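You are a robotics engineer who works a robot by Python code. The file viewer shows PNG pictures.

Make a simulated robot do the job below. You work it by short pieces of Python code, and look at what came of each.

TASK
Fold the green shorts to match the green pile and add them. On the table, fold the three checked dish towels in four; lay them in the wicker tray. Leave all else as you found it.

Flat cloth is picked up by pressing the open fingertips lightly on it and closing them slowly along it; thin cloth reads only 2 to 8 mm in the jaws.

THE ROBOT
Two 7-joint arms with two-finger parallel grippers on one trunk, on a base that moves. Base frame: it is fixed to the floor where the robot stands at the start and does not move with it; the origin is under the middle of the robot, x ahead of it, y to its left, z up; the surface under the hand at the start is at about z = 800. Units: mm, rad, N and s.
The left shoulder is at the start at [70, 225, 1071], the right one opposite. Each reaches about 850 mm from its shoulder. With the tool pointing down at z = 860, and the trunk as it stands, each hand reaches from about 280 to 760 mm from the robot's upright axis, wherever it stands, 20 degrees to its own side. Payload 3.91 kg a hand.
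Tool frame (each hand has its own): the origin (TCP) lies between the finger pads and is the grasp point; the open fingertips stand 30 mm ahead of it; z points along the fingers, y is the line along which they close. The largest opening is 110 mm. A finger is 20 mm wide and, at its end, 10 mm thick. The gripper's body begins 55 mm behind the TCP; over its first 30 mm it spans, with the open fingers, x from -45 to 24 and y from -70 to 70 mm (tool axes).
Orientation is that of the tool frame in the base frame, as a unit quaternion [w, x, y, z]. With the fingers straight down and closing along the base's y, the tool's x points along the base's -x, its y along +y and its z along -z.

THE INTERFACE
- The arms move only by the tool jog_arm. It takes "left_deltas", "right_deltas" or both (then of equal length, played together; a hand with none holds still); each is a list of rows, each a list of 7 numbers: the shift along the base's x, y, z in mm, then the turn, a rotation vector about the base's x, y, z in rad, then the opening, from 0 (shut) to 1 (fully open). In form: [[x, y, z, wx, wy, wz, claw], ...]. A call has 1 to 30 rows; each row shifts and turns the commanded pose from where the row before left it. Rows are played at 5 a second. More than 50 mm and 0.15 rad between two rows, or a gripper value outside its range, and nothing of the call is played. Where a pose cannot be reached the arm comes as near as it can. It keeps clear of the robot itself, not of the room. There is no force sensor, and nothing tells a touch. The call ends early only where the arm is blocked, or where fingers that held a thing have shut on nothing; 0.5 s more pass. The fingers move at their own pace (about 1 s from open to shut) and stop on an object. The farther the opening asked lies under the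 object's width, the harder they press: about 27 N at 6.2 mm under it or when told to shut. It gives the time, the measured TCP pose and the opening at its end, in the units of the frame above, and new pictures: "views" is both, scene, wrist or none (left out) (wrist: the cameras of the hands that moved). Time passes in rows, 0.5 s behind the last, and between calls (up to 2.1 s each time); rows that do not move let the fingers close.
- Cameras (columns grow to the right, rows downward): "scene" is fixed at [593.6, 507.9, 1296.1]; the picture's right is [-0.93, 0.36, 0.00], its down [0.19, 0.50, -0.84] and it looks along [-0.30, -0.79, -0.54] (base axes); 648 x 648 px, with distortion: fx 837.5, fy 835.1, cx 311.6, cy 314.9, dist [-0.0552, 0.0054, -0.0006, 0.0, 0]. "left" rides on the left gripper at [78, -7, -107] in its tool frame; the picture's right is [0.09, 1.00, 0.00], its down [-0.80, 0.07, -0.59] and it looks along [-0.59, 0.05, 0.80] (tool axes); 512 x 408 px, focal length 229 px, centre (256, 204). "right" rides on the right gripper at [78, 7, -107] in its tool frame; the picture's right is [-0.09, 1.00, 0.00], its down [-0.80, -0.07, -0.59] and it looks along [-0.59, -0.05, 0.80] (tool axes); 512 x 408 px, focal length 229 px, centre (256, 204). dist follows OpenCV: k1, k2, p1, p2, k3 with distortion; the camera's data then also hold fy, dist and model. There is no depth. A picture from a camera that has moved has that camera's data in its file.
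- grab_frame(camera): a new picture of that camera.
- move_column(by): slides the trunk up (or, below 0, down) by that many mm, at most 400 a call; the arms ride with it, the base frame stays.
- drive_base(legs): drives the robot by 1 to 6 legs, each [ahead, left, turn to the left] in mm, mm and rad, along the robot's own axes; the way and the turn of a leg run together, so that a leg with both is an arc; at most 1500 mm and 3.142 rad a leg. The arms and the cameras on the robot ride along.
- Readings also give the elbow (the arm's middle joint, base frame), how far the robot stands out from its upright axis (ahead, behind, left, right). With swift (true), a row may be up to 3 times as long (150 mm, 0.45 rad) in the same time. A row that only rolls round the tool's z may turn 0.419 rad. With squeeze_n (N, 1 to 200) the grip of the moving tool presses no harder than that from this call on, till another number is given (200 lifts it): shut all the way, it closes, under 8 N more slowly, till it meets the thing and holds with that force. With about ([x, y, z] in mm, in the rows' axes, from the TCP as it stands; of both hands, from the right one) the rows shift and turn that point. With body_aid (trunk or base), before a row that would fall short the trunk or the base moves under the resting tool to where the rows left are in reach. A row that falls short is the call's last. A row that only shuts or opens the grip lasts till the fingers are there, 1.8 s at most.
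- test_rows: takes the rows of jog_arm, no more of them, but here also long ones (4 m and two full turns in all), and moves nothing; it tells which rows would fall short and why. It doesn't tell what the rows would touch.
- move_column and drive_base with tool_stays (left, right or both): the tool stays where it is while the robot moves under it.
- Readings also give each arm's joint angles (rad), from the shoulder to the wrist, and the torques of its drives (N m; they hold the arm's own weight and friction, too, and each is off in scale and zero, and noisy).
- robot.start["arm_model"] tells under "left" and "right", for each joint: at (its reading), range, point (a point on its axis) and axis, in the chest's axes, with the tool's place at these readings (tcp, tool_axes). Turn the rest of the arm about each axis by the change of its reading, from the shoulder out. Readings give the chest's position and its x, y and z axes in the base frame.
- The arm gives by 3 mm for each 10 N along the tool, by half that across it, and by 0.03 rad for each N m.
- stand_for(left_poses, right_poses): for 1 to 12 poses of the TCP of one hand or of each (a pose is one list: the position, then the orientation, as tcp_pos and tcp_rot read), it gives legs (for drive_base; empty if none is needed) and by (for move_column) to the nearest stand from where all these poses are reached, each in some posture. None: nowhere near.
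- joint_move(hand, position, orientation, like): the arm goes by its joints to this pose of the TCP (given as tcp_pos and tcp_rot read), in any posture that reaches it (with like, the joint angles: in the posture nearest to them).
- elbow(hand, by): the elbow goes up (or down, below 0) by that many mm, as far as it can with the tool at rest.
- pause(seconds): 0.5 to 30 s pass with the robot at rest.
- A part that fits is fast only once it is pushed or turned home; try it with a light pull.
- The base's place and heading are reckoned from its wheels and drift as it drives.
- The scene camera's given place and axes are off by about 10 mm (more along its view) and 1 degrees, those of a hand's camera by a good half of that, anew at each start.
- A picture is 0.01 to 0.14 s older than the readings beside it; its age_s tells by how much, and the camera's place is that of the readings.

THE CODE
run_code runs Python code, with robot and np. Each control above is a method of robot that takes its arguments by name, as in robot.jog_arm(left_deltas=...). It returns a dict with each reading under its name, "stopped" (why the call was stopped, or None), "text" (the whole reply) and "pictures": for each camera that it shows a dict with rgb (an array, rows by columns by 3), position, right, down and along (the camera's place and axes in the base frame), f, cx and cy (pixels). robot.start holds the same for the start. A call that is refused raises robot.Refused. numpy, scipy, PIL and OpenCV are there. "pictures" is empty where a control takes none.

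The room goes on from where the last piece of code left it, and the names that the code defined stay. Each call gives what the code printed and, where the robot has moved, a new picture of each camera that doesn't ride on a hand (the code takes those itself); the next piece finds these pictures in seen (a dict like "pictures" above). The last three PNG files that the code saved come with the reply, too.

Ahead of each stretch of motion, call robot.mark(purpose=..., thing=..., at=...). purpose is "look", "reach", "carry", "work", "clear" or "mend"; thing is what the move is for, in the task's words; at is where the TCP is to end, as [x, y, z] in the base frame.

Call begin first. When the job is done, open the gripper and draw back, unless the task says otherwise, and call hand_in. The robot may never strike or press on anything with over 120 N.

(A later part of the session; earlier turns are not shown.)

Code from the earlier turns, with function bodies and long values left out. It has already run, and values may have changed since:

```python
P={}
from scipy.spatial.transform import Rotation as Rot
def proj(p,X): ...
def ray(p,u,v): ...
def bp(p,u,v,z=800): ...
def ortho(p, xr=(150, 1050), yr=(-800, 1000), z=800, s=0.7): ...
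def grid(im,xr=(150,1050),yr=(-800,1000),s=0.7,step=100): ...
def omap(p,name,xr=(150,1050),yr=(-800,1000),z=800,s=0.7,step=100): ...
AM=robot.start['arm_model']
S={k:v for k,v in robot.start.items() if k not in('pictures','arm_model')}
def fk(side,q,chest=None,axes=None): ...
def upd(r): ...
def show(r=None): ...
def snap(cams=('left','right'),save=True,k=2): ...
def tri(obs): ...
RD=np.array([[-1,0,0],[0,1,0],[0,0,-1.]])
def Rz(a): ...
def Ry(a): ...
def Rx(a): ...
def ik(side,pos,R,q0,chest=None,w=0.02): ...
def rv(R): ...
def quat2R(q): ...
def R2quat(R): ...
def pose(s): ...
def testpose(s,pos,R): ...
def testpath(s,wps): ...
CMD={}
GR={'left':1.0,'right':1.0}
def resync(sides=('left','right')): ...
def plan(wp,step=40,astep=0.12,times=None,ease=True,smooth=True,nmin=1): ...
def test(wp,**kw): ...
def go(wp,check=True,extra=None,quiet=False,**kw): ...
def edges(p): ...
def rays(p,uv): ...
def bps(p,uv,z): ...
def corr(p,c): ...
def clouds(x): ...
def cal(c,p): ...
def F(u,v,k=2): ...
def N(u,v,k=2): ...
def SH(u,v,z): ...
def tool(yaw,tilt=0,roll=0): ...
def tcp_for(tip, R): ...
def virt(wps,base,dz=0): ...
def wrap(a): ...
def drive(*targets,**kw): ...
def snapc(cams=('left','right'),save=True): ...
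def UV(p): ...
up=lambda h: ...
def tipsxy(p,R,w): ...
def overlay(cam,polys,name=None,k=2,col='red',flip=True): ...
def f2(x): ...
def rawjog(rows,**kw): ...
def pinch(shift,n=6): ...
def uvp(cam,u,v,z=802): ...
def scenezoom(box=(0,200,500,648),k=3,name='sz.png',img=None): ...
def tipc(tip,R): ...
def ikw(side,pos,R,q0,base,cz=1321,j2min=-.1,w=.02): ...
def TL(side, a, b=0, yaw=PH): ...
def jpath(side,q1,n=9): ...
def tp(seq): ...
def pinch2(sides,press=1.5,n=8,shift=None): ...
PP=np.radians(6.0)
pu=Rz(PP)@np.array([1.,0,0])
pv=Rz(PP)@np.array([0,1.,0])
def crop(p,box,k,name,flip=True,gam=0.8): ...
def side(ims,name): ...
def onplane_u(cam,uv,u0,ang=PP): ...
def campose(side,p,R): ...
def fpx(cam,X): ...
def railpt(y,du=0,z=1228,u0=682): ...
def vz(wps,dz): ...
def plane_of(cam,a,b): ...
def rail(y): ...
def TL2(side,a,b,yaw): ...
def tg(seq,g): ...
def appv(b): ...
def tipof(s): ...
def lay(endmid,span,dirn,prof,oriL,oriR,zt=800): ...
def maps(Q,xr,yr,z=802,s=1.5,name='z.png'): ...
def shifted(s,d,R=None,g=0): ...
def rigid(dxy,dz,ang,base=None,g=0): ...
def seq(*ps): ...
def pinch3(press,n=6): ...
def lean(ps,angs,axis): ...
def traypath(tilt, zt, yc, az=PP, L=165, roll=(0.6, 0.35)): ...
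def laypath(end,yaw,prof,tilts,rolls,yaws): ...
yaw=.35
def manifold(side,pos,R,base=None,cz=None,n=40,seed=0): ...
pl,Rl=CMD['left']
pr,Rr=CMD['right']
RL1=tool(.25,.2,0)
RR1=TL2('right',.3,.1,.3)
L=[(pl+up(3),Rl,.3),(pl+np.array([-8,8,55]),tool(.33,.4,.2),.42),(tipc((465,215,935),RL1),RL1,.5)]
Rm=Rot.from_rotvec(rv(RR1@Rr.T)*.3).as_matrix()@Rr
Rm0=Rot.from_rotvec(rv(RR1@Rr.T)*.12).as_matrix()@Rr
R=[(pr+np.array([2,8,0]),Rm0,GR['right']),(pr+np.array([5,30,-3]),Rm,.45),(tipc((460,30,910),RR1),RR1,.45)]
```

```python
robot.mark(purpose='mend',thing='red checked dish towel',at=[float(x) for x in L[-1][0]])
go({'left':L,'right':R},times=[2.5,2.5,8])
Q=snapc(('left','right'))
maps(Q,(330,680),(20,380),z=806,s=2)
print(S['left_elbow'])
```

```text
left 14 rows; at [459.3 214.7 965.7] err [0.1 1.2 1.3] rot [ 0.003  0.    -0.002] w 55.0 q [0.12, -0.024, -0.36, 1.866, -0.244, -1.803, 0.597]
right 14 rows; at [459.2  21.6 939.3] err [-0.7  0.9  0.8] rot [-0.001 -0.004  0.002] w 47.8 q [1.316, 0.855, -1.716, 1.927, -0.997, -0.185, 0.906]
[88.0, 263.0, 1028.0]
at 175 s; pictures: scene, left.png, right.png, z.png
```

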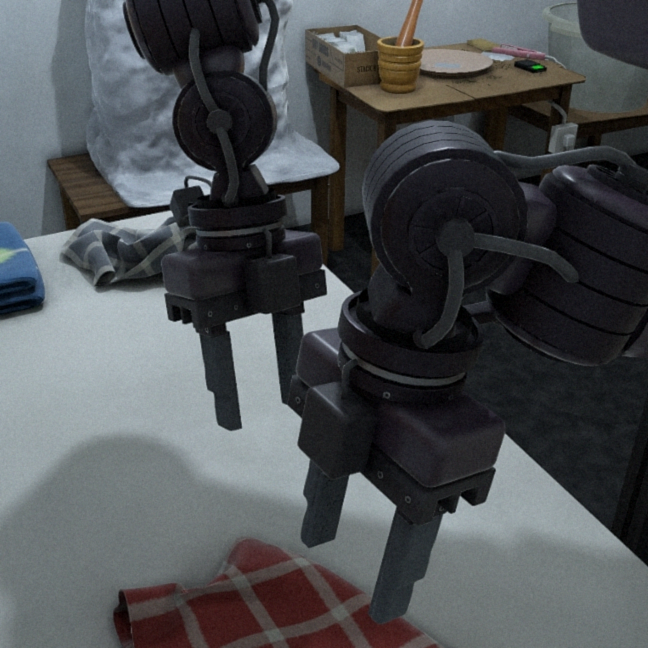

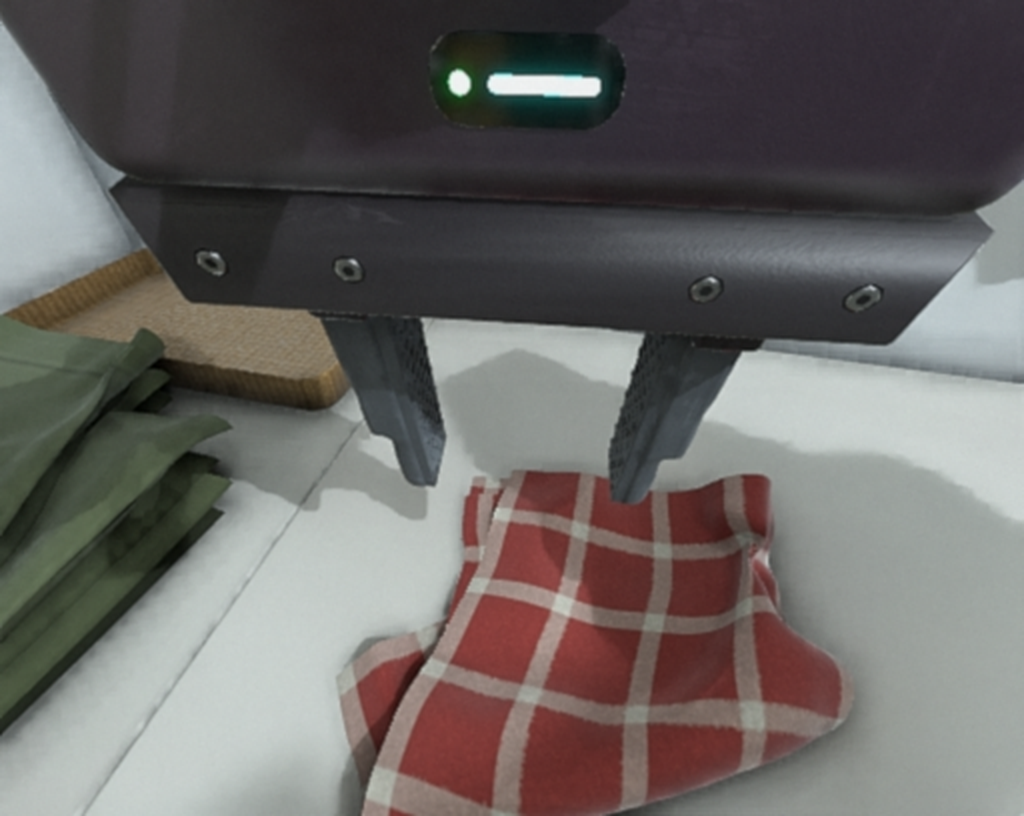

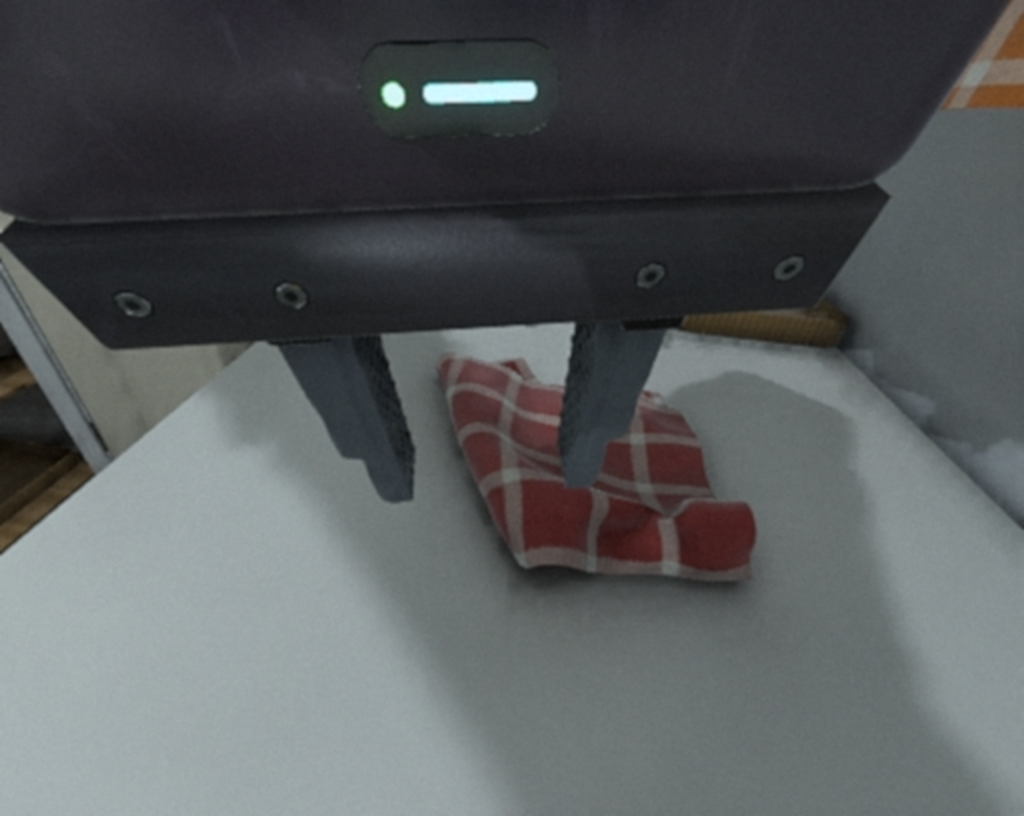

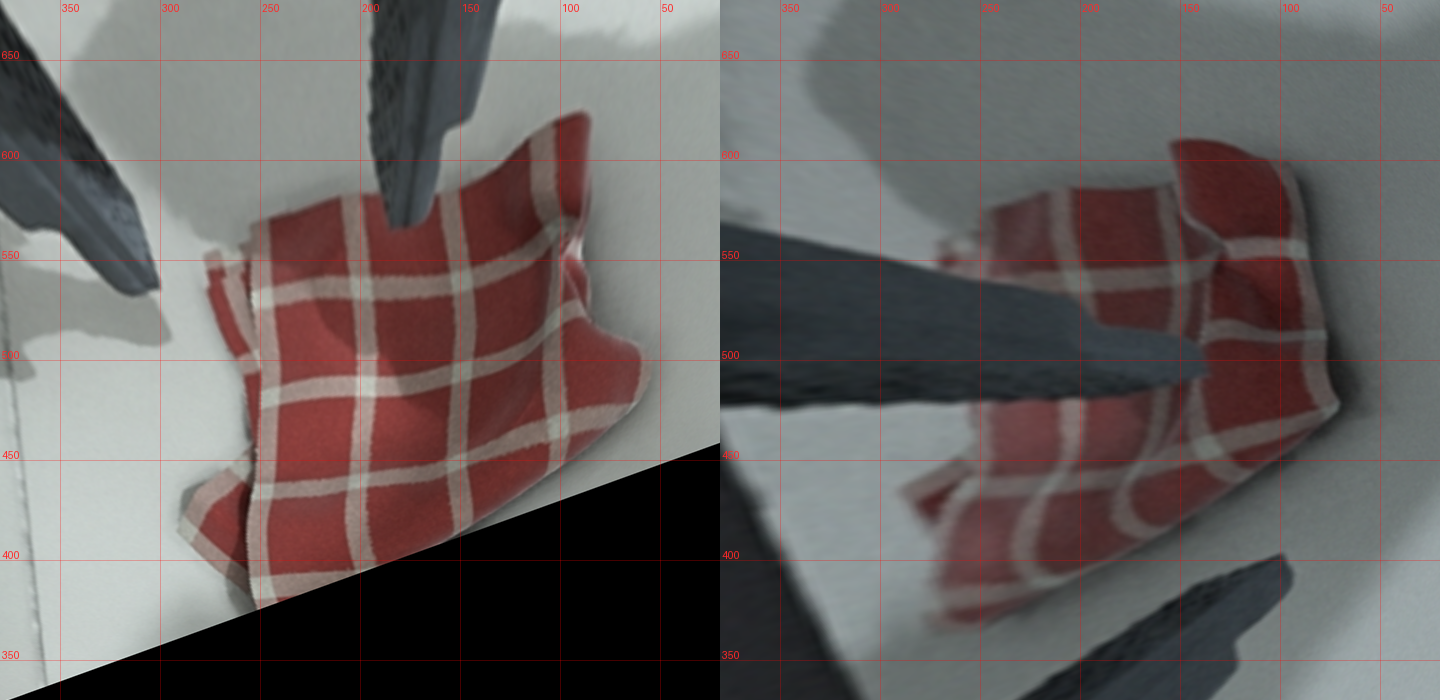

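```python
crop(P['left'],(320,440,880,816),3,'a.png'); crop(P['right'],(420,340,780,600),4,'b.png')
sc=robot.grab_frame(camera='scene')['pictures']['scene']; scenezoom((90,520,460,648),4,'c.png',sc)
```

```text
at 175 s; pictures: a.png, b.png, c.png
```

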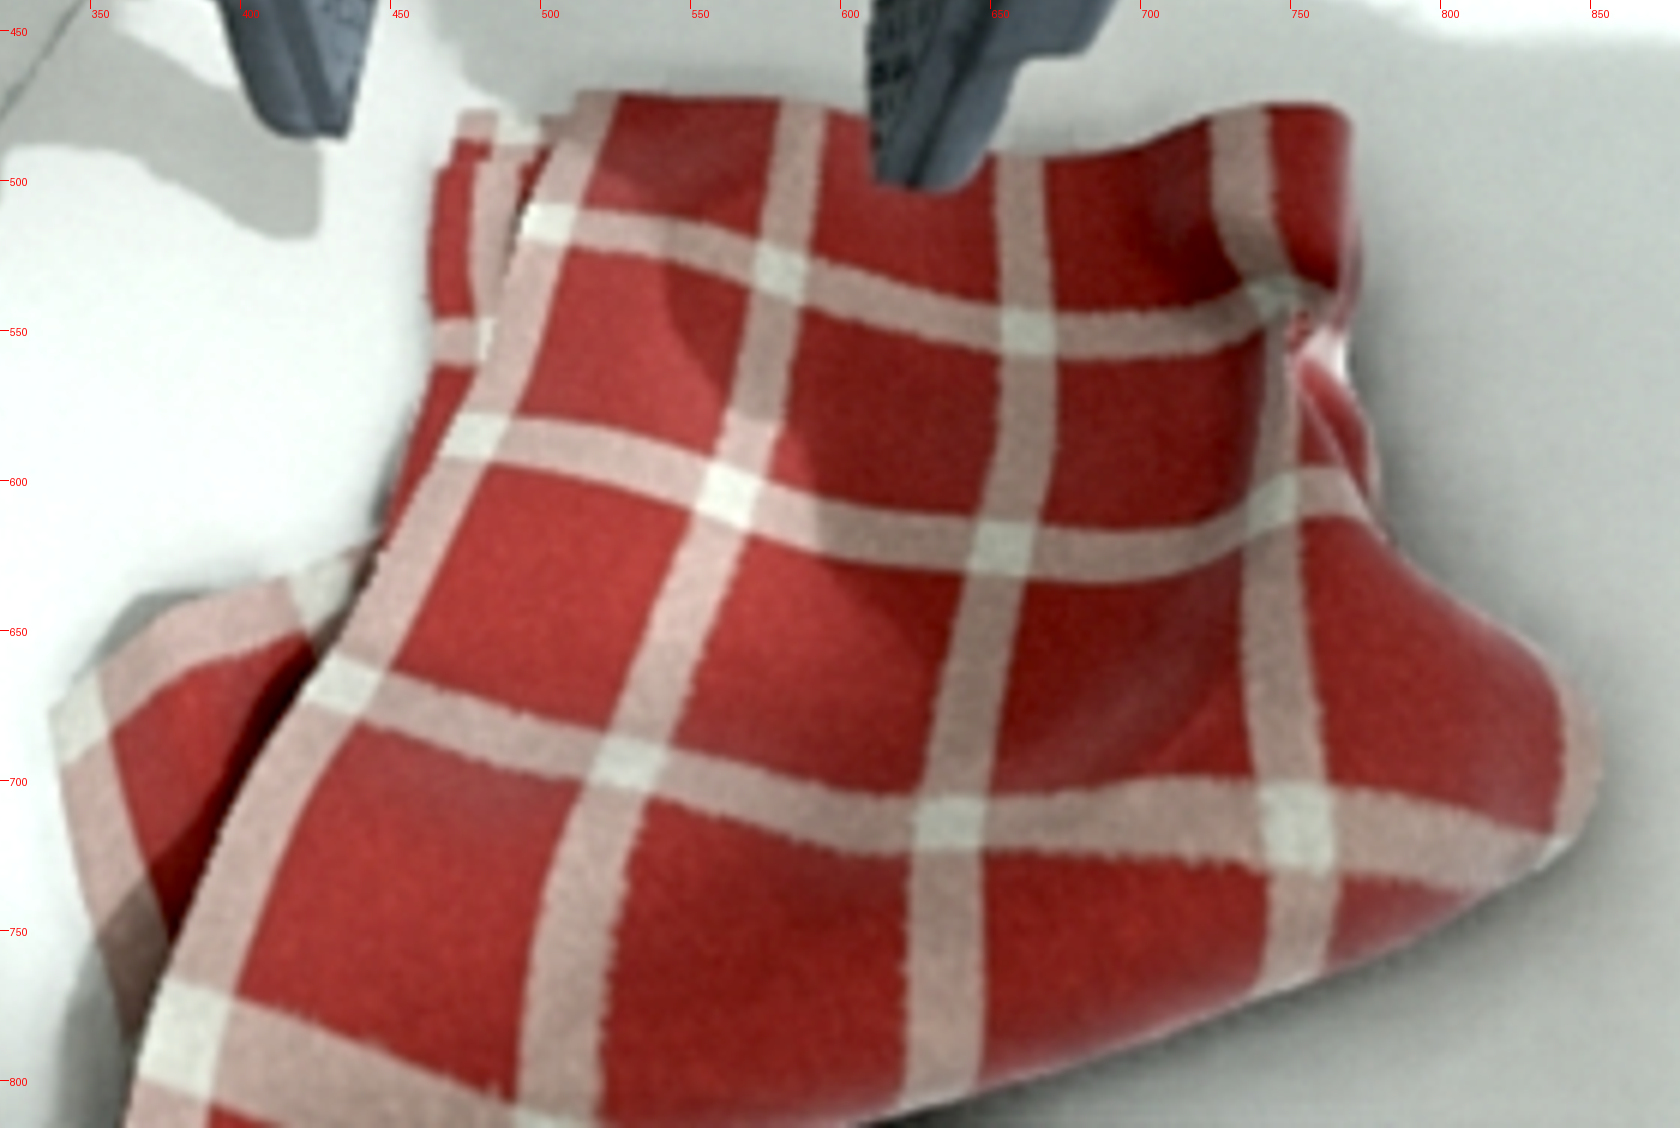

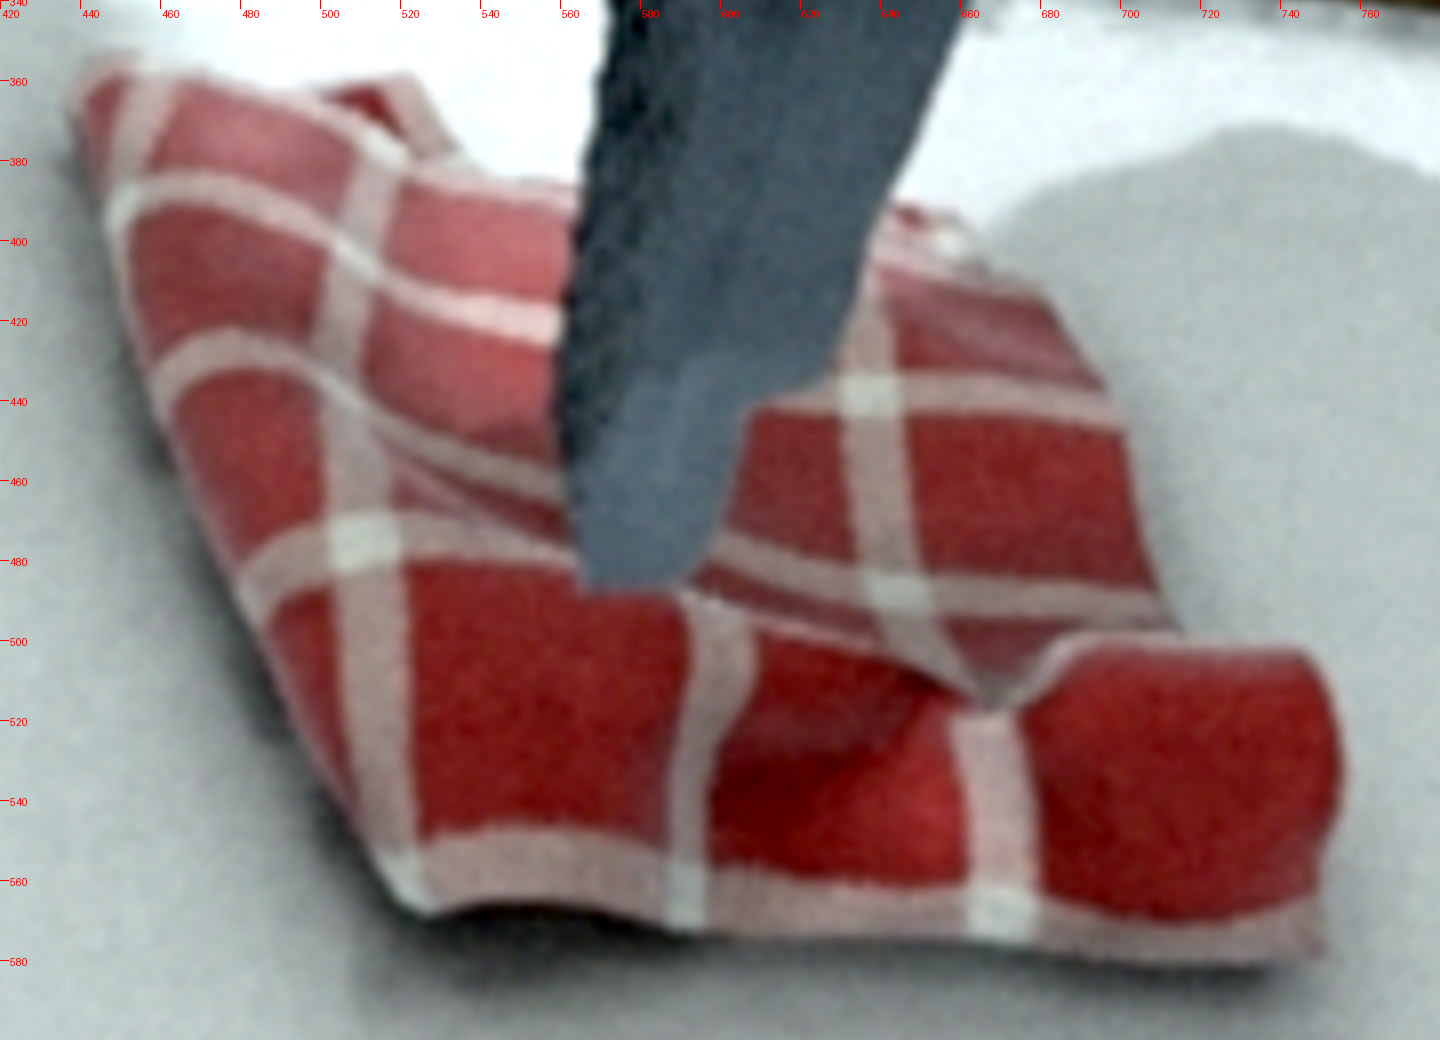

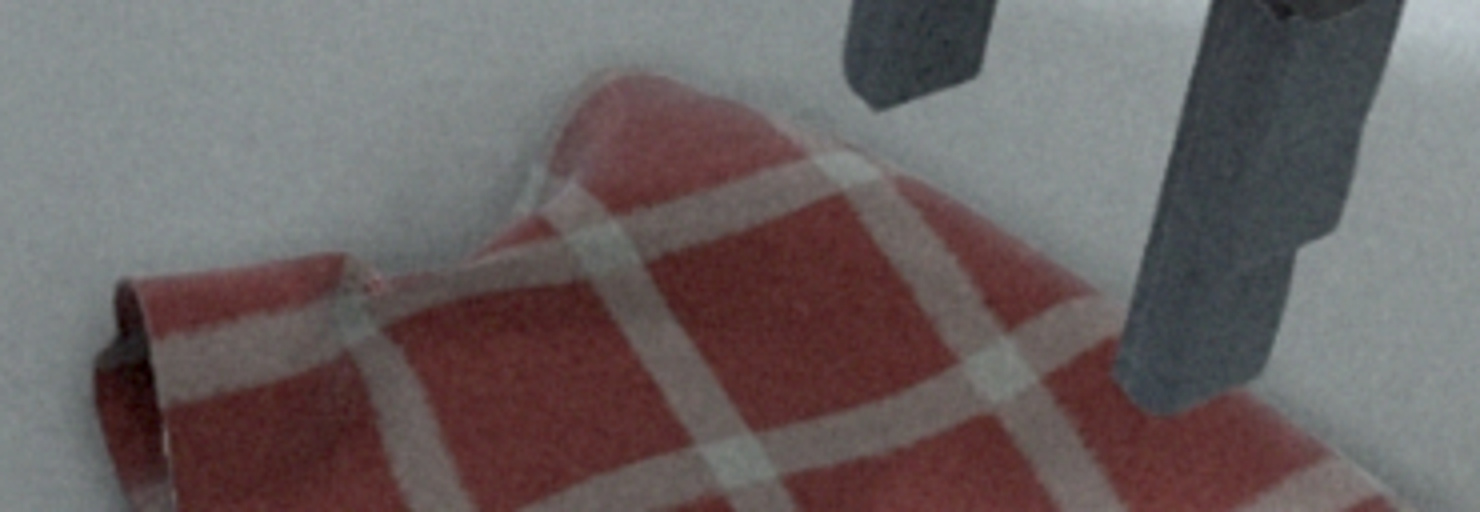

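```python
def T2(l,r,Q_=None):
    Q_=Q_ or Q
    X,e=tri([(Q_['left'],*F(*l)),(Q_['right'],*F(*r))]); return X.round(1),e
for nm,l,r in [('O',(337,677),(521,358)),('A',(512,470),(680,413)),('far stripe2',(588,473),(699,442)),('far stripe3',(660,491),(710,492)),('x 2,1',(580,531),(638,438)),('x 3,1',(662,550),(645,489)),('x 1,3',(433,668),(514,375)),('x 2,3',(528,693),(509,406)),('x 4,3',(752,714),(511,475)),('x 1,4',(383,783),(456,357)),('B',(472,477),(660,395))]:
    print(nm,T2(l,r))
for z in (802,806,812): print(z,bp(Q['left'],*F(337,677),z).round(),bp(Q['left'],*F(512,470),z).round(),bp(Q['left'],*F(427,640),z).round(),bp(Q['left'],*F(365,785),z).round())
```

```text
O (array([423.6, 298.6, 798.3]), [array([-1.7,  8.8]), array([ 4., -1.])])
A (array([576.4, 259.5, 797.3]), [array([-0. ,  0.7]), array([ 0.6, -0.3])])
far stripe2 (array([581.7, 205.6, 810.1]), [array([-0. ,  0.7]), array([ 0.6, -0.3])])
far stripe3 (array([584. , 156.6, 808.1]), [array([0. , 0.2]), array([ 0.3, -0.1])])
x 2,1 (array([537.3, 200.3, 806.9]), [array([0. , 1.2]), array([ 1. , -0.5])])
x 3,1 (array([542.1, 150.2, 804.8]), [array([0.1, 0.7]), array([ 0.7, -0.3])])
x 1,3 (array([433.1, 248.5, 812.7]), [array([-0. ,  0.7]), array([ 0.4, -0.1])])
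x 2,3 (array([438.5, 202.1, 813.3]), [array([0. , 0.9]), array([ 0.5, -0.2])])
x 4,3 (array([458. , 110.5, 831.6]), [array([0.3, 1.2]), array([ 0.7, -0.2])])
x 1,4 (array([384.8, 244.4, 823.5]), [array([ 0.2, -1.8]), array([-0.6,  0.1])])
B (array([561.3, 284.8, 796. ]), [array([-0. ,  0.7]), array([ 0.6, -0.3])])
802 [415. 294. 802.] [571. 258. 802.] [446. 260. 802.] [384. 257. 802.]
806 [415. 292. 806.] [568. 257. 806.] [445. 259. 806.] [384. 256. 806.]
812 [414. 289. 812.] [563. 255. 812.] [443. 257. 812.] [384. 254. 812.]
at 175 s; pictures: none, as the robot has not moved
```

```python
a,b_,pts=fk('left',np.array(S['left_joint angles']),[3,0,1322],np.eye(3)); print(np.round(pts),a.round())
print([round(np.linalg.norm(pts[i+1]-pts[i])) for i in range(len(pts)-1)], np.linalg.norm(a-pts[-1]))
NR=np.array([578,426,0.])
def tw(u,v,z): return NR+u*pu+v*pv+up(z)
QU={'left':np.array([1.3,.6,-1.6,1.2,-.8,-.2,1.0]),'right':np.array([1.3,.6,-1.6,1.2,-.8,-.2,1.0])}
for hd in (.45,.55,.65):
  for cz in (1120,1220):
    base=(19,65,hd); out=[]
    for s,v,a_ in (('left',212,.25),('right',68,.6)):
        for u,z,b in ((160,945,1.15),(110,900,.8),(33,830,.4)):
            R=TL2(s,a_,b,PP); q,e1,e2,pts=ikw(s,tipc(tw(u,v,z),R),R,QU[s],base,cz,j2min=0); out.append(f'{e1:.0f}/{e2:.2f} j4={q[3]:.2f} j2={q[1]:.2f}')
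    print(hd,cz,out)
```

```text
[[  69.  155. 1322.]
 [  69.  225. 1322.]
 [  80.  223. 1233.]
 [ 125.  211. 1027.]
 [ 375.  114. 1125.]
 [ 431.   73. 1154.]
 [ 442.   73. 1100.]] [470.  74. 968.]
[70, 90, 211, 286, 75, 55] 135.00370365289984
0.45 1120 ['0/0.00 j4=0.83 j2=0.44', '0/0.00 j4=0.83 j2=0.42', '0/0.00 j4=0.70 j2=0.33', '3/0.01 j4=0.76 j2=0.00', '3/0.01 j4=0.79 j2=0.00', '6/0.03 j4=0.83 j2=0.00']
0.45 1220 ['0/0.00 j4=0.62 j2=0.33', '0/0.00 j4=0.69 j2=0.35', '0/0.00 j4=0.53 j2=0.23', '20/0.03 j4=0.71 j2=0.00', '14/0.03 j4=0.74 j2=0.00', '17/0.06 j4=0.77 j2=0.00']
0.55 1120 ['0/0.00 j4=0.60 j2=0.20', '0/0.00 j4=0.60 j2=0.18', '0/0.00 j4=0.48 j2=0.05', '0/0.00 j4=0.93 j2=0.15', '0/0.00 j4=0.96 j2=0.17', '0/0.00 j4=0.95 j2=0.15']
0.55 1220 ['1/0.00 j4=0.18 j2=0.00', '0/0.00 j4=0.37 j2=0.07', '4/0.02 j4=0.41 j2=0.00', '0/0.00 j4=0.73 j2=0.05', '0/0.00 j4=0.81 j2=0.09', '0/0.00 j4=0.76 j2=0.06']
0.65 1120 ['9/0.02 j4=0.34 j2=0.00', '6/0.02 j4=0.36 j2=0.00', '6/0.03 j4=0.40 j2=0.00', '0/0.00 j4=1.09 j2=0.34', '0/0.00 j4=1.12 j2=0.35', '0/0.00 j4=1.11 j2=0.33']
0.65 1220 ['27/0.02 j4=0.32 j2=0.00', '17/0.05 j4=0.33 j2=0.00', '16/0.06 j4=0.37 j2=0.00', '0/0.00 j4=0.92 j2=0.25', '0/0.00 j4=0.99 j2=0.29', '0/0.00 j4=0.95 j2=0.26']
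at 175 s; pictures: none, as the robot has not moved
```

```python
RO=tool(-np.pi,-.25); RA=tool(np.pi+.05,-.3)
pO=tcp_for((410,281,870),RO)
base=S['robot x, y, heading']
sol=manifold('left',pO,RO,n=30)
for z,q,e in sol[::3]: print(q.round(2),e.round())
qt,e1,e2,pts=ikw('left',pO,RO,np.array([1.3,.8,-1.6,1.9,-1.0,-.3,-.3]),base); print('qt',qt.round(2),e1,pts[3].round())
q0=np.array(S['left_joint angles'])
for f in np.linspace(0,1,9):
    a,R,pts=fk('left',q0+(qt-q0)*f); print(round(f,2),(a+30*R[:,2]).round(),R[:,2].round(2),pts[3].round())
qr,e1,e2,pts=ikw('right',tcp_for((560,232,802),RA),RA,np.array(S['right_joint angles']),base); print('qr',qr.round(2),e1,e2,pts[3].round(),pts[5].round())
```

```text
[-0.08  0.05 -0.36  1.9   0.73 -1.56  2.54] [  26.  273. 1023.]
[-0.03  0.06 -0.42  1.86  1.01 -1.57  2.32] [  39.  278. 1023.]
[ 0.06  0.07 -0.49  1.8   1.39 -1.6   2.01] [  63.  287. 1025.]
[ 0.08  0.08 -0.51  1.78  1.47 -1.61  1.96] [  69.  289. 1026.]
[ 0.53  0.66 -0.82  1.79 -1.42 -0.86 -1.15] [ 123.  465. 1118.]
[ 0.85  0.78 -1.25  1.83 -1.24 -0.67 -1.01] [ 154.  499. 1179.]
[ 0.89  0.78 -1.29  1.83 -1.22 -0.66 -1.  ] [ 157.  501. 1185.]
[ 1.11  0.8  -1.57  1.85 -1.12 -0.56 -0.91] [ 178.  509. 1224.]
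[ 1.23  0.78 -1.73  1.86 -1.05 -0.51 -0.86] [ 190.  509. 1246.]
[ 1.5   0.71 -2.07  1.88 -0.89 -0.4  -0.73] [ 219.  499. 1298.]
qt [ 1.32  0.77 -1.83  1.87 -1.01 -0.47 -0.82] 0.007669490090369117 [ 198.  508. 1260.]
0.0 [462. 216. 938.] [ 0.2   0.05 -0.98] [  88.  263. 1028.]
0.12 [520. 180. 985.] [ 0.45  0.09 -0.89] [ 123.  298. 1039.]
0.25 [ 550.  137. 1018.] [ 0.63  0.04 -0.77] [ 153.  334. 1057.]
0.38 [ 557.   99. 1026.] [ 0.72 -0.05 -0.7 ] [ 179.  368. 1083.]
0.5 [ 547.   80. 1010.] [ 0.72 -0.14 -0.68] [ 199.  401. 1114.]
0.62 [526.  90. 974.] [ 0.66 -0.19 -0.73] [ 211.  431. 1149.]
0.75 [499. 131. 932.] [ 0.56 -0.17 -0.81] [ 215.  459. 1187.]
0.88 [464. 198. 896.] [ 0.42 -0.1  -0.9 ] [ 210.  484. 1225.]
1.0 [419. 279. 873.] [ 0.24  0.   -0.97] [ 198.  506. 1261.]
qr [ 0.81 -0.1  -1.03  0.78 -0.73 -1.03 -1.32] 6.559824409508737 0.03716821853321412 [ 344.  -71. 1124.] [ 499.  217. 1015.]
at 175 s; pictures: none, as the robot has not moved
```

```python
B1=(18,55,.5)
b0=np.array(S['robot x, y, heading'])
def ride(p,R,b0,b1):
    A=Rz(b1[2]-b0[2]); return A@(p-[b0[0],b0[1],0])+[b1[0],b1[1],0],A@R
for s in CMD: print(s,ride(*CMD[s],b0,B1)[0].round())
pl1,Rl1=ride(*CMD['left'],b0,B1)
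Rt=Rz(.15)@Ry(-.7)@Rz(-.5)@RD
pt=tipc((430,330,935),Rt)
print(test({'left':virt([(pt,Rt,.4)],B1)}))
for z,q,e in manifold('left',pt,Rt,base=B1,n=30)[::2]: print(q.round(2),e.round())
qr,e1,e2,pts=ikw('right',tcp_for((560,232,802),RA),RA,np.array(S['right_joint angles']),B1); print('qr',qr.round(2),e1,e2,pts[3].round(),pts[5].round())
ql,e1,e2,pts=ikw('left',tcp_for((410,281,802),RO),RO,qt,B1); print('ql',ql.round(2),e1,e2,pts[3].round(),pts[5].round())
```

```text
left [398. 343. 964.]
right [448. 157. 939.]
10 rows: every row is in reach
[-0.19 -0.03 -0.44  2.01  0.31 -1.13 -0.8 ] [ -54.  251. 1026.]
[-0.04  0.29 -0.54  2.02 -0.1  -1.15 -0.1 ] [ -60.  355. 1032.]
[ 0.16  0.51 -0.69  2.01 -0.39 -1.11  0.43] [ -41.  432. 1061.]
[ 0.22  0.55 -0.74  2.01 -0.44 -1.1   0.54] [ -35.  447. 1070.]
[ 0.26  0.58 -0.78  2.01 -0.47 -1.09  0.61] [ -30.  458. 1077.]
[ 0.31  0.6  -0.82  2.   -0.5  -1.08  0.68] [ -25.  468. 1084.]
[ 0.39  0.64 -0.9   2.   -0.54 -1.06  0.79] [ -16.  483. 1097.]
[ 0.49  0.68 -1.    2.   -0.57 -1.04  0.91] [  -5.  499. 1113.]
[ 0.71  0.74 -1.23  2.   -0.62 -0.99  1.14] [  21.  527. 1151.]
[ 0.75  0.74 -1.26  2.   -0.62 -0.98  1.17] [  25.  530. 1156.]
[ 0.8   0.75 -1.32  2.   -0.62 -0.97  1.21] [  31.  534. 1165.]
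[ 0.86  0.75 -1.38  2.   -0.62 -0.95  1.26] [  37.  538. 1174.]
[ 0.88  0.75 -1.4   2.   -0.62 -0.95  1.28] [  39.  540. 1178.]
[ 1.01  0.75 -1.54  2.   -0.62 -0.92  1.38] [  54.  547. 1200.]
[ 1.15  0.73 -1.69  2.   -0.61 -0.89  1.49] [  71.  552. 1226.]
qr [ 1.4   0.16 -2.18  1.14 -0.9  -0.2  -0.06] 0.035770883913142586 0.00016461090056041195 [ 459.    2. 1260.] [ 505.  229. 1015.]
ql [ 1.2   0.31 -1.88  1.48 -0.9  -0.45 -1.  ] 0.014847420632391374 4.4938512847277885e-05 [ 173.  479. 1212.] [ 365.  281. 1018.]
at 175 s; pictures: scene
```

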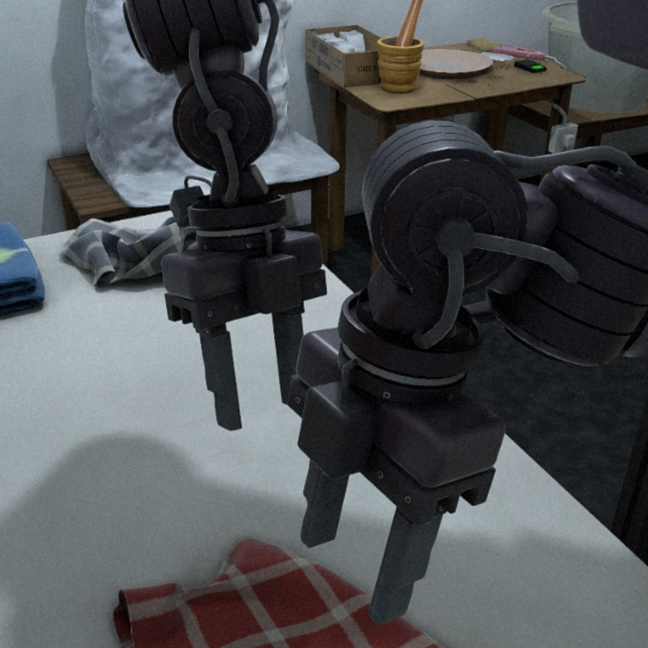

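```python
base=S['robot x, y, heading']
for t in (.3,.4,.5):
    RA=tool(np.pi+.05,-t)
    qr,e1,e2,pts=ikw('right',tcp_for((560,232,802),RA),RA,np.array(S['right_joint angles']),base); print(t,'qr',qr.round(2),round(e1,1),pts[3].round(),pts[5].round())
    print(test({'right':[(tcp_for((540,190,880),RA),RA,.35),(tcp_for((560,232,801),RA),RA,.35)]}))
Rt=Rz(-.05)@Ry(-.7)@Rz(-.4)@RD
pt=tipc((455,265,930),Rt)
print(test({'left':[(pt,Rt,.4)]}))
for z,q,e in manifold('left',pt,Rt,n=30)[::4]: print(q.round(2),e.round())
```

```text
0.3 qr [ 0.81 -0.1  -1.03  0.78 -0.73 -1.03 -1.32] 6.6 [ 344.  -71. 1124.] [ 499.  217. 1015.]
16 rows: right hand would fall short: row 10, 11, 12, 13, 14, 15, 16 (row 10: the arm would meet the other arm; short by 15.0 mm and 0.105 rad; the last pose is in reach with the trunk moved by -150.0 mm; with body_aid the robot looks for a place from which the rows are in reach)
0.4 qr [ 0.84 -0.1  -1.17  0.79 -0.69 -1.02 -1.23] 1.0 [ 348.  -69. 1130.] [ 483.  226. 1009.]
16 rows: right hand would fall short: row 10, 11, 12, 13, 14, 15, 16 (row 10: the arm would meet the other arm; short by 17.0 mm and 0.122 rad; the last pose is in reach with the trunk moved by -200.0 mm; with body_aid the robot looks for a place from which the rows are in reach)
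0.5 qr [ 0.97 -0.1  -1.5   0.81 -0.78 -0.89 -0.87] 0.3 [ 367.  -63. 1156.] [ 463.  227. 1000.]
16 rows: right hand would fall short: row 9, 10, 11, 12, 13, 14, 15, 16 (row 9: the arm would meet the other arm; short by 5.0 mm and 0.035 rad; the last pose is in reach with the trunk moved by -250.0 mm; with body_aid the robot looks for a place from which the rows are in reach)
9 rows: every row is in reach
[-0.29  0.1  -0.18  2.12 -0.21 -1.11 -0.25] [ -39.  276. 1031.]
[-0.06  0.6  -0.43  2.11 -0.48 -1.02  0.53] [  -5.  424. 1070.]
[ 0.19  0.83 -0.71  2.11 -0.51 -0.96  0.87] [  34.  486. 1118.]
[ 0.31  0.9  -0.85  2.11 -0.51 -0.93  0.98] [  49.  502. 1138.]
[ 0.47  0.95 -1.02  2.11 -0.5  -0.91  1.08] [  66.  516. 1161.]
[ 0.83  1.01 -1.41  2.11 -0.47 -0.87  1.28] [ 101.  534. 1206.]
[ 0.92  1.01 -1.51  2.11 -0.46 -0.86  1.33] [ 109.  536. 1217.]
[ 1.25  0.97 -1.87  2.11 -0.42 -0.82  1.49] [ 142.  538. 1260.]
at 175 s; pictures: scene
```

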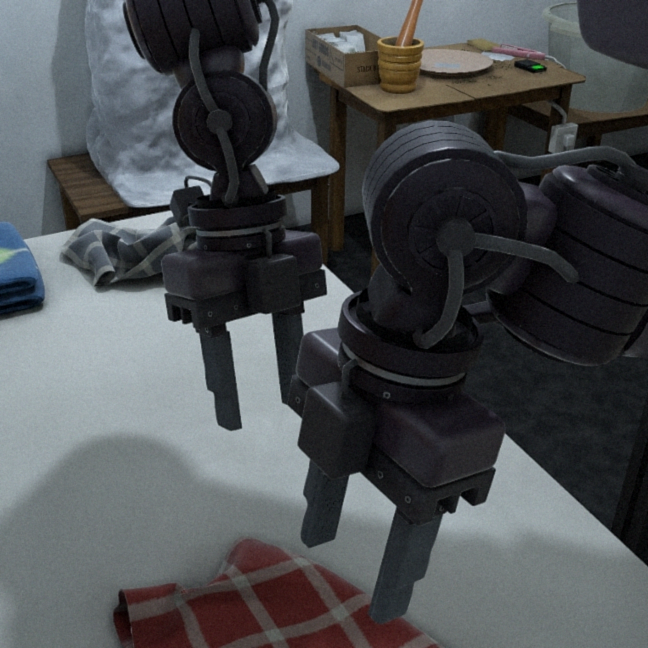

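```python
Rt=Rz(-.0)@Ry(-.65)@Rz(-.5)@RD
pt=tipc((510,250,925),Rt)
for z,q,e in manifold('left',pt,Rt,n=30)[::4]: print(q.round(2),e.round())
robot.mark(purpose='mend',thing='red checked dish towel',at=[410,281,832])
go({'left':[(pt,Rt,.3)]})
print(S['left_elbow'])
r=upd(robot.elbow(hand='left',by=float(1200-S['left_elbow'][2]))); print(r['text'][:300]); show(); print(S['left_elbow'],[ (k,S[k]) for k in S if 'stand' in k])
```

```text
[-0.1  -0.03 -0.3   1.93  0.21 -1.19 -0.69] [  26.  248. 1023.]
[ 0.14  0.43 -0.49  1.91 -0.54 -1.13  0.45] [  59.  393. 1052.]
[ 0.21  0.5  -0.56  1.9  -0.61 -1.1   0.6 ] [  69.  413. 1064.]
[ 0.37  0.62 -0.74  1.9  -0.7  -1.04  0.87] [  94.  450. 1094.]
[ 0.67  0.75 -1.08  1.89 -0.74 -0.93  1.19] [ 132.  488. 1148.]
[ 0.86  0.78 -1.29  1.89 -0.73 -0.88  1.33] [ 153.  500. 1180.]
[ 0.99  0.79 -1.44  1.89 -0.72 -0.84  1.42] [ 167.  505. 1202.]
[ 1.3   0.75 -1.81  1.9  -0.66 -0.76  1.64] [ 201.  505. 1258.]
left 9 rows; at [492.8 250.9 950.2] err [1.  0.9 1.3] rot [ 0.005 -0.001  0.003] w 34.0 q [0.098, 0.387, -0.445, 1.93, -0.49, -1.155, 0.342]
[49.0, 377.0, 1044.0]
time_s: 179.3
left_tcp_pos: [493.1, 251.6, 950.0]
left_tcp_rot: [0.309, 0.233, 0.918, 0.082]
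left_grip_width: 34.0
left_joint angles: [0.984, 0.803, -1.431, 1.913, -0.726, -0.855, 1.424]
left_joint torques: [12.95, 2.26, 7.81, 2.77, 0.87, -0.26, 0.15]
left_elbow: [163.0, 505.0, 1201.0]
right_tcp_pos
left [493.1, 251.6, 950.0] [0.309, 0.233, 0.918, 0.082] w 34.0 q [0.984, 0.803, -1.431, 1.913, -0.726, -0.855, 1.424]
right [459.5, 22.6, 938.9] [-0.129, 0.799, -0.581, -0.089] w 47.8 q [1.335, 0.853, -1.737, 1.93, -0.986, -0.18, 0.915]
base [18.5, 30.8, 0.246] chest [23.8, 29.4, 1322.0] t 179.3 stopped None
[163.0, 505.0, 1201.0] [('stands out', [550.0, 260.0, 500.0, 510.0])]
at 179 s; pictures: scene
```

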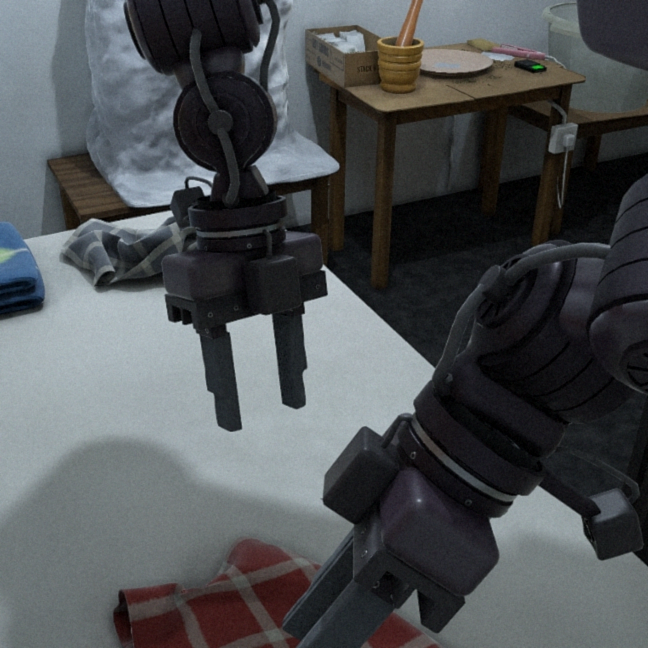

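```python
RA=tool(np.pi+.05,-.25); RO=tool(-np.pi,-.22)
wl=[(tcp_for((410,284,945),RO),RO,.27)]; wr=[(tcp_for((558,228,945),RA),RA,.33)]
Rm=Rot.from_rotvec(rv(RA@CMD['right'][1].T)*.6).as_matrix()@CMD['right'][1]
Lm=Rot.from_rotvec(rv(RO@CMD['left'][1].T)*.6).as_matrix()@CMD['left'][1]
WP={'left':[(np.array([425,290,965.]),Lm,.28)]+wl,'right':[(np.array([535,110,960.]),Rm,.36)]+wr}
print(test(WP,astep=.135))
```

```text
21 rows: every row is in reach
at 179 s; pictures: scene
```

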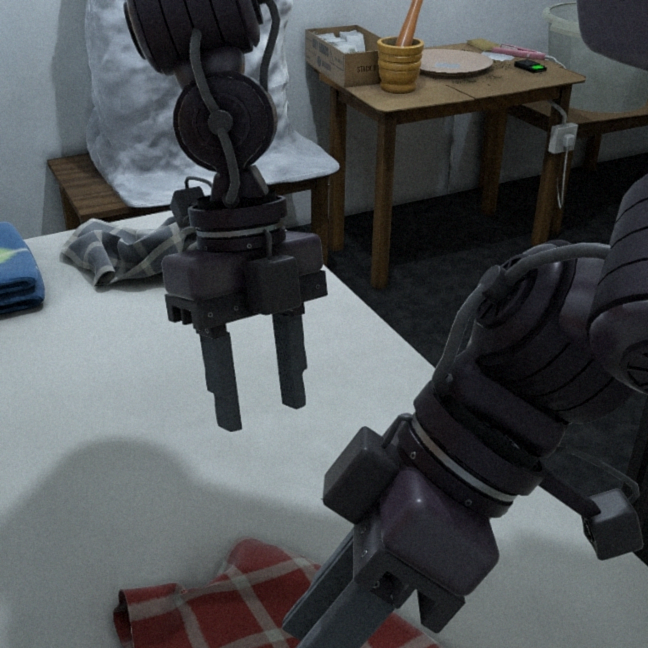

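```python
go(WP,astep=.135)
def column(by,**kw):
    r=upd(robot.move_column(by=float(by),**kw))
    if 'tool_stays' in kw: resync()
    else:
        for s in CMD: CMD[s]=(CMD[s][0]+up(by),CMD[s][1])
    print('chest',S['chest position'],'stopped',r['stopped'],[(s,(pose(s)[0]-CMD[s][0]).round(1)) for s in CMD]); return r
column(-100)
Q=snapc(('left','right'))
maps(Q,(350,640),(170,340),z=803,s=3)
print(S['left_elbow'],S['right_elbow'])
```

```text
left 21 rows; at [413.7 286.6 977.4] err [0.5 2.6 0.9] rot [-0.004  0.004 -0.   ] w 31.0 q [1.475, 0.815, -1.749, 1.991, -1.229, -0.333, -0.686]
right 21 rows; at [559.6 231.1 977.5] err [-0.7  3.   1. ] rot [-0.    -0.003  0.   ] w 35.8 q [1.599, -0.162, -1.977, 0.983, -1.187, -0.005, -0.187]
chest [23.0, 31.4, 1221.7] stopped None [('left', array([-0. ,  2.4,  1.9])), ('right', array([-0.7,  2.6,  1.3]))]
[193.0, 516.0, 1200.0] [409.0, -35.0, 1225.0]
at 186 s; pictures: scene, left.png, right.png, z.png
```

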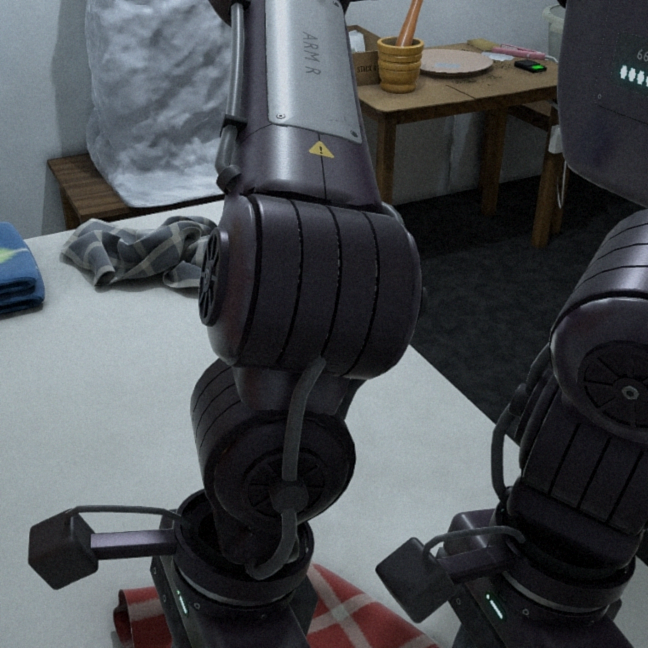

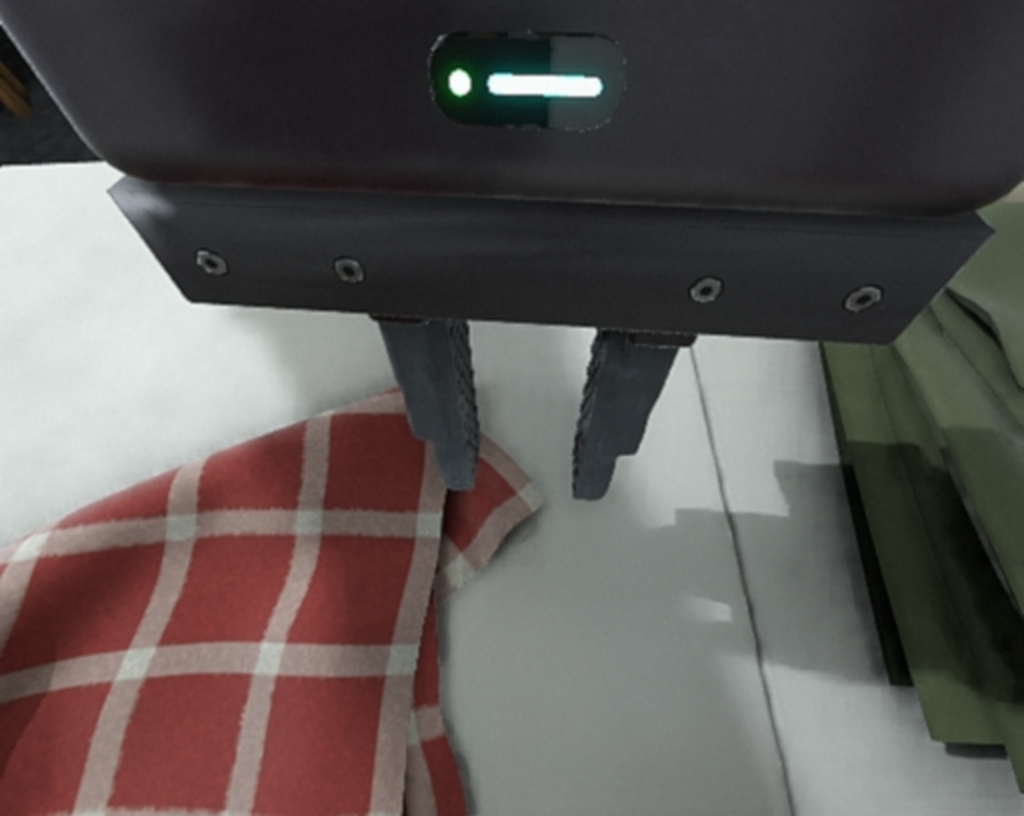

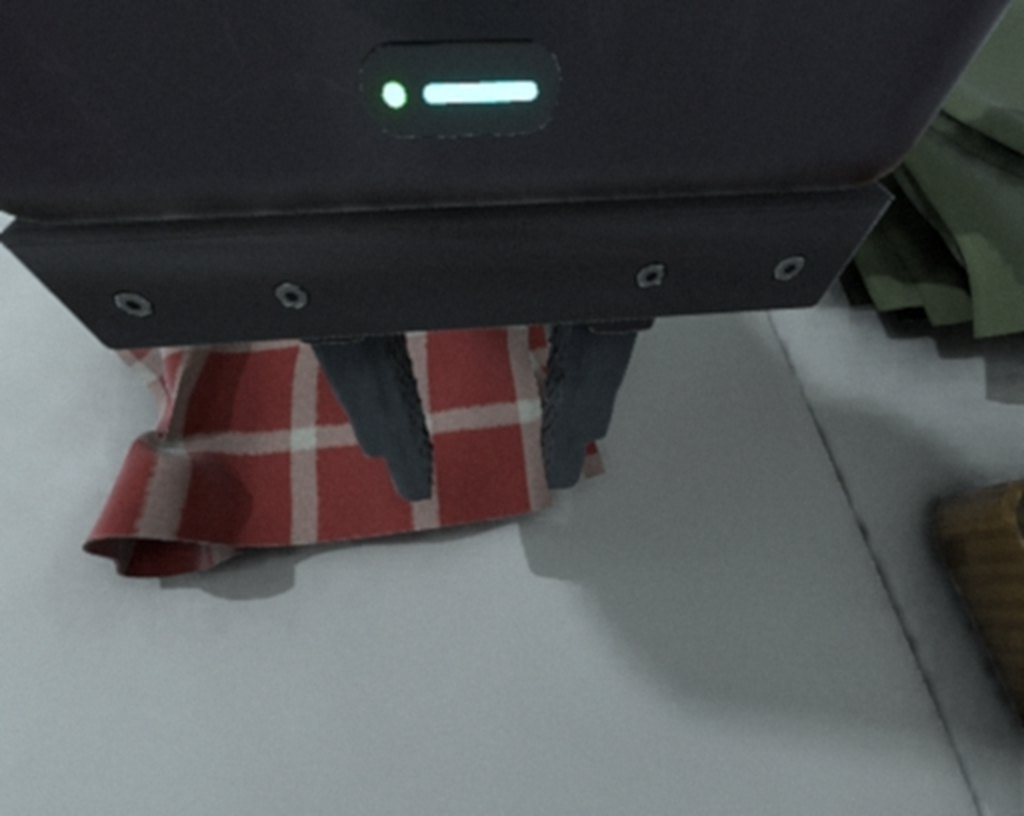

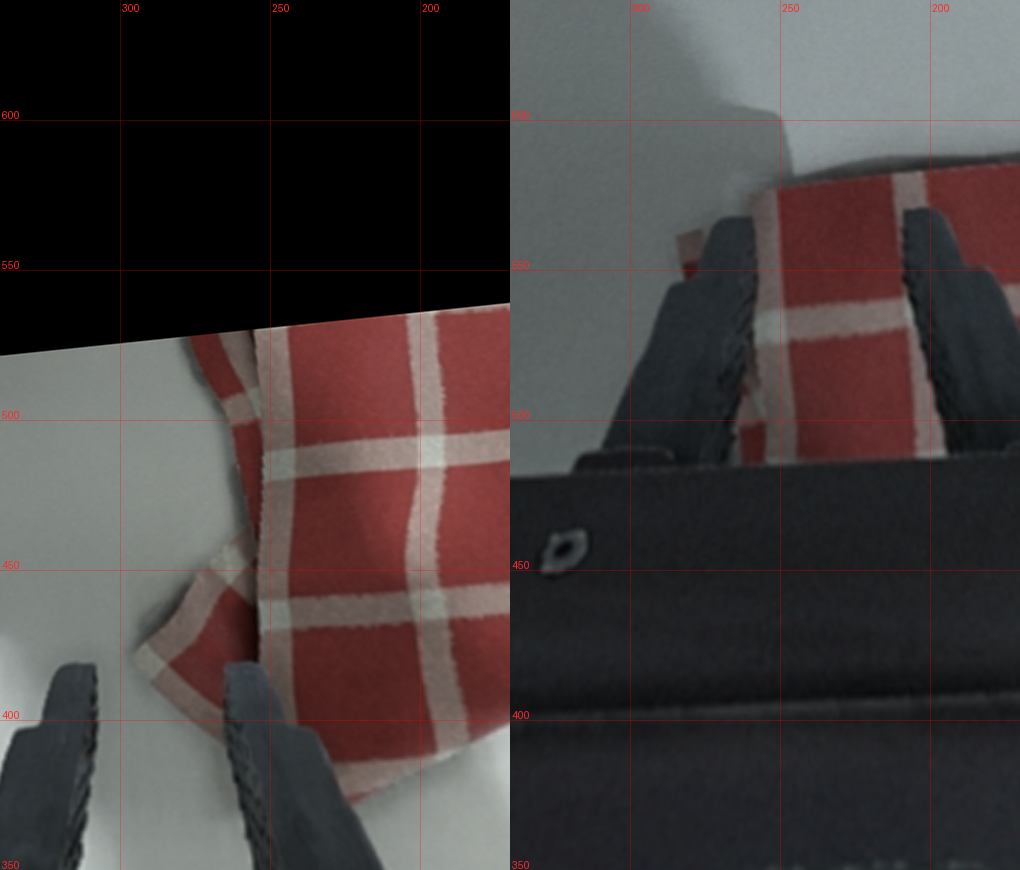

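```python
off={s:pose(s)[0]-CMD[s][0] for s in CMD}
for s in off: off[s][2]=0
go({'left':[(tcp_for((414,286,801.0),RO)-off['left'],RO,.28)],'right':[(tcp_for((558,231,804.0),RA)-off['right'],RA,.33)]},times=[4])
Q=snapc(('left','right'))
```

```text
left 5 rows; at [417.6 284.3 833.6] err [0.4 0.7 1.1] rot [-0.006  0.004 -0.001] w 31.0 q [1.398, 0.778, -1.801, 1.906, -1.119, -0.391, -0.759]
right 5 rows; at [560.5 229.2 836.1] err [-0.4  0.7  0.6] rot [ 0.002 -0.001 -0.001] w 35.8 q [1.524, -0.194, -2.04, 0.913, -1.114, -0.012, -0.202]
at 188 s; pictures: scene, left.png, right.png
```

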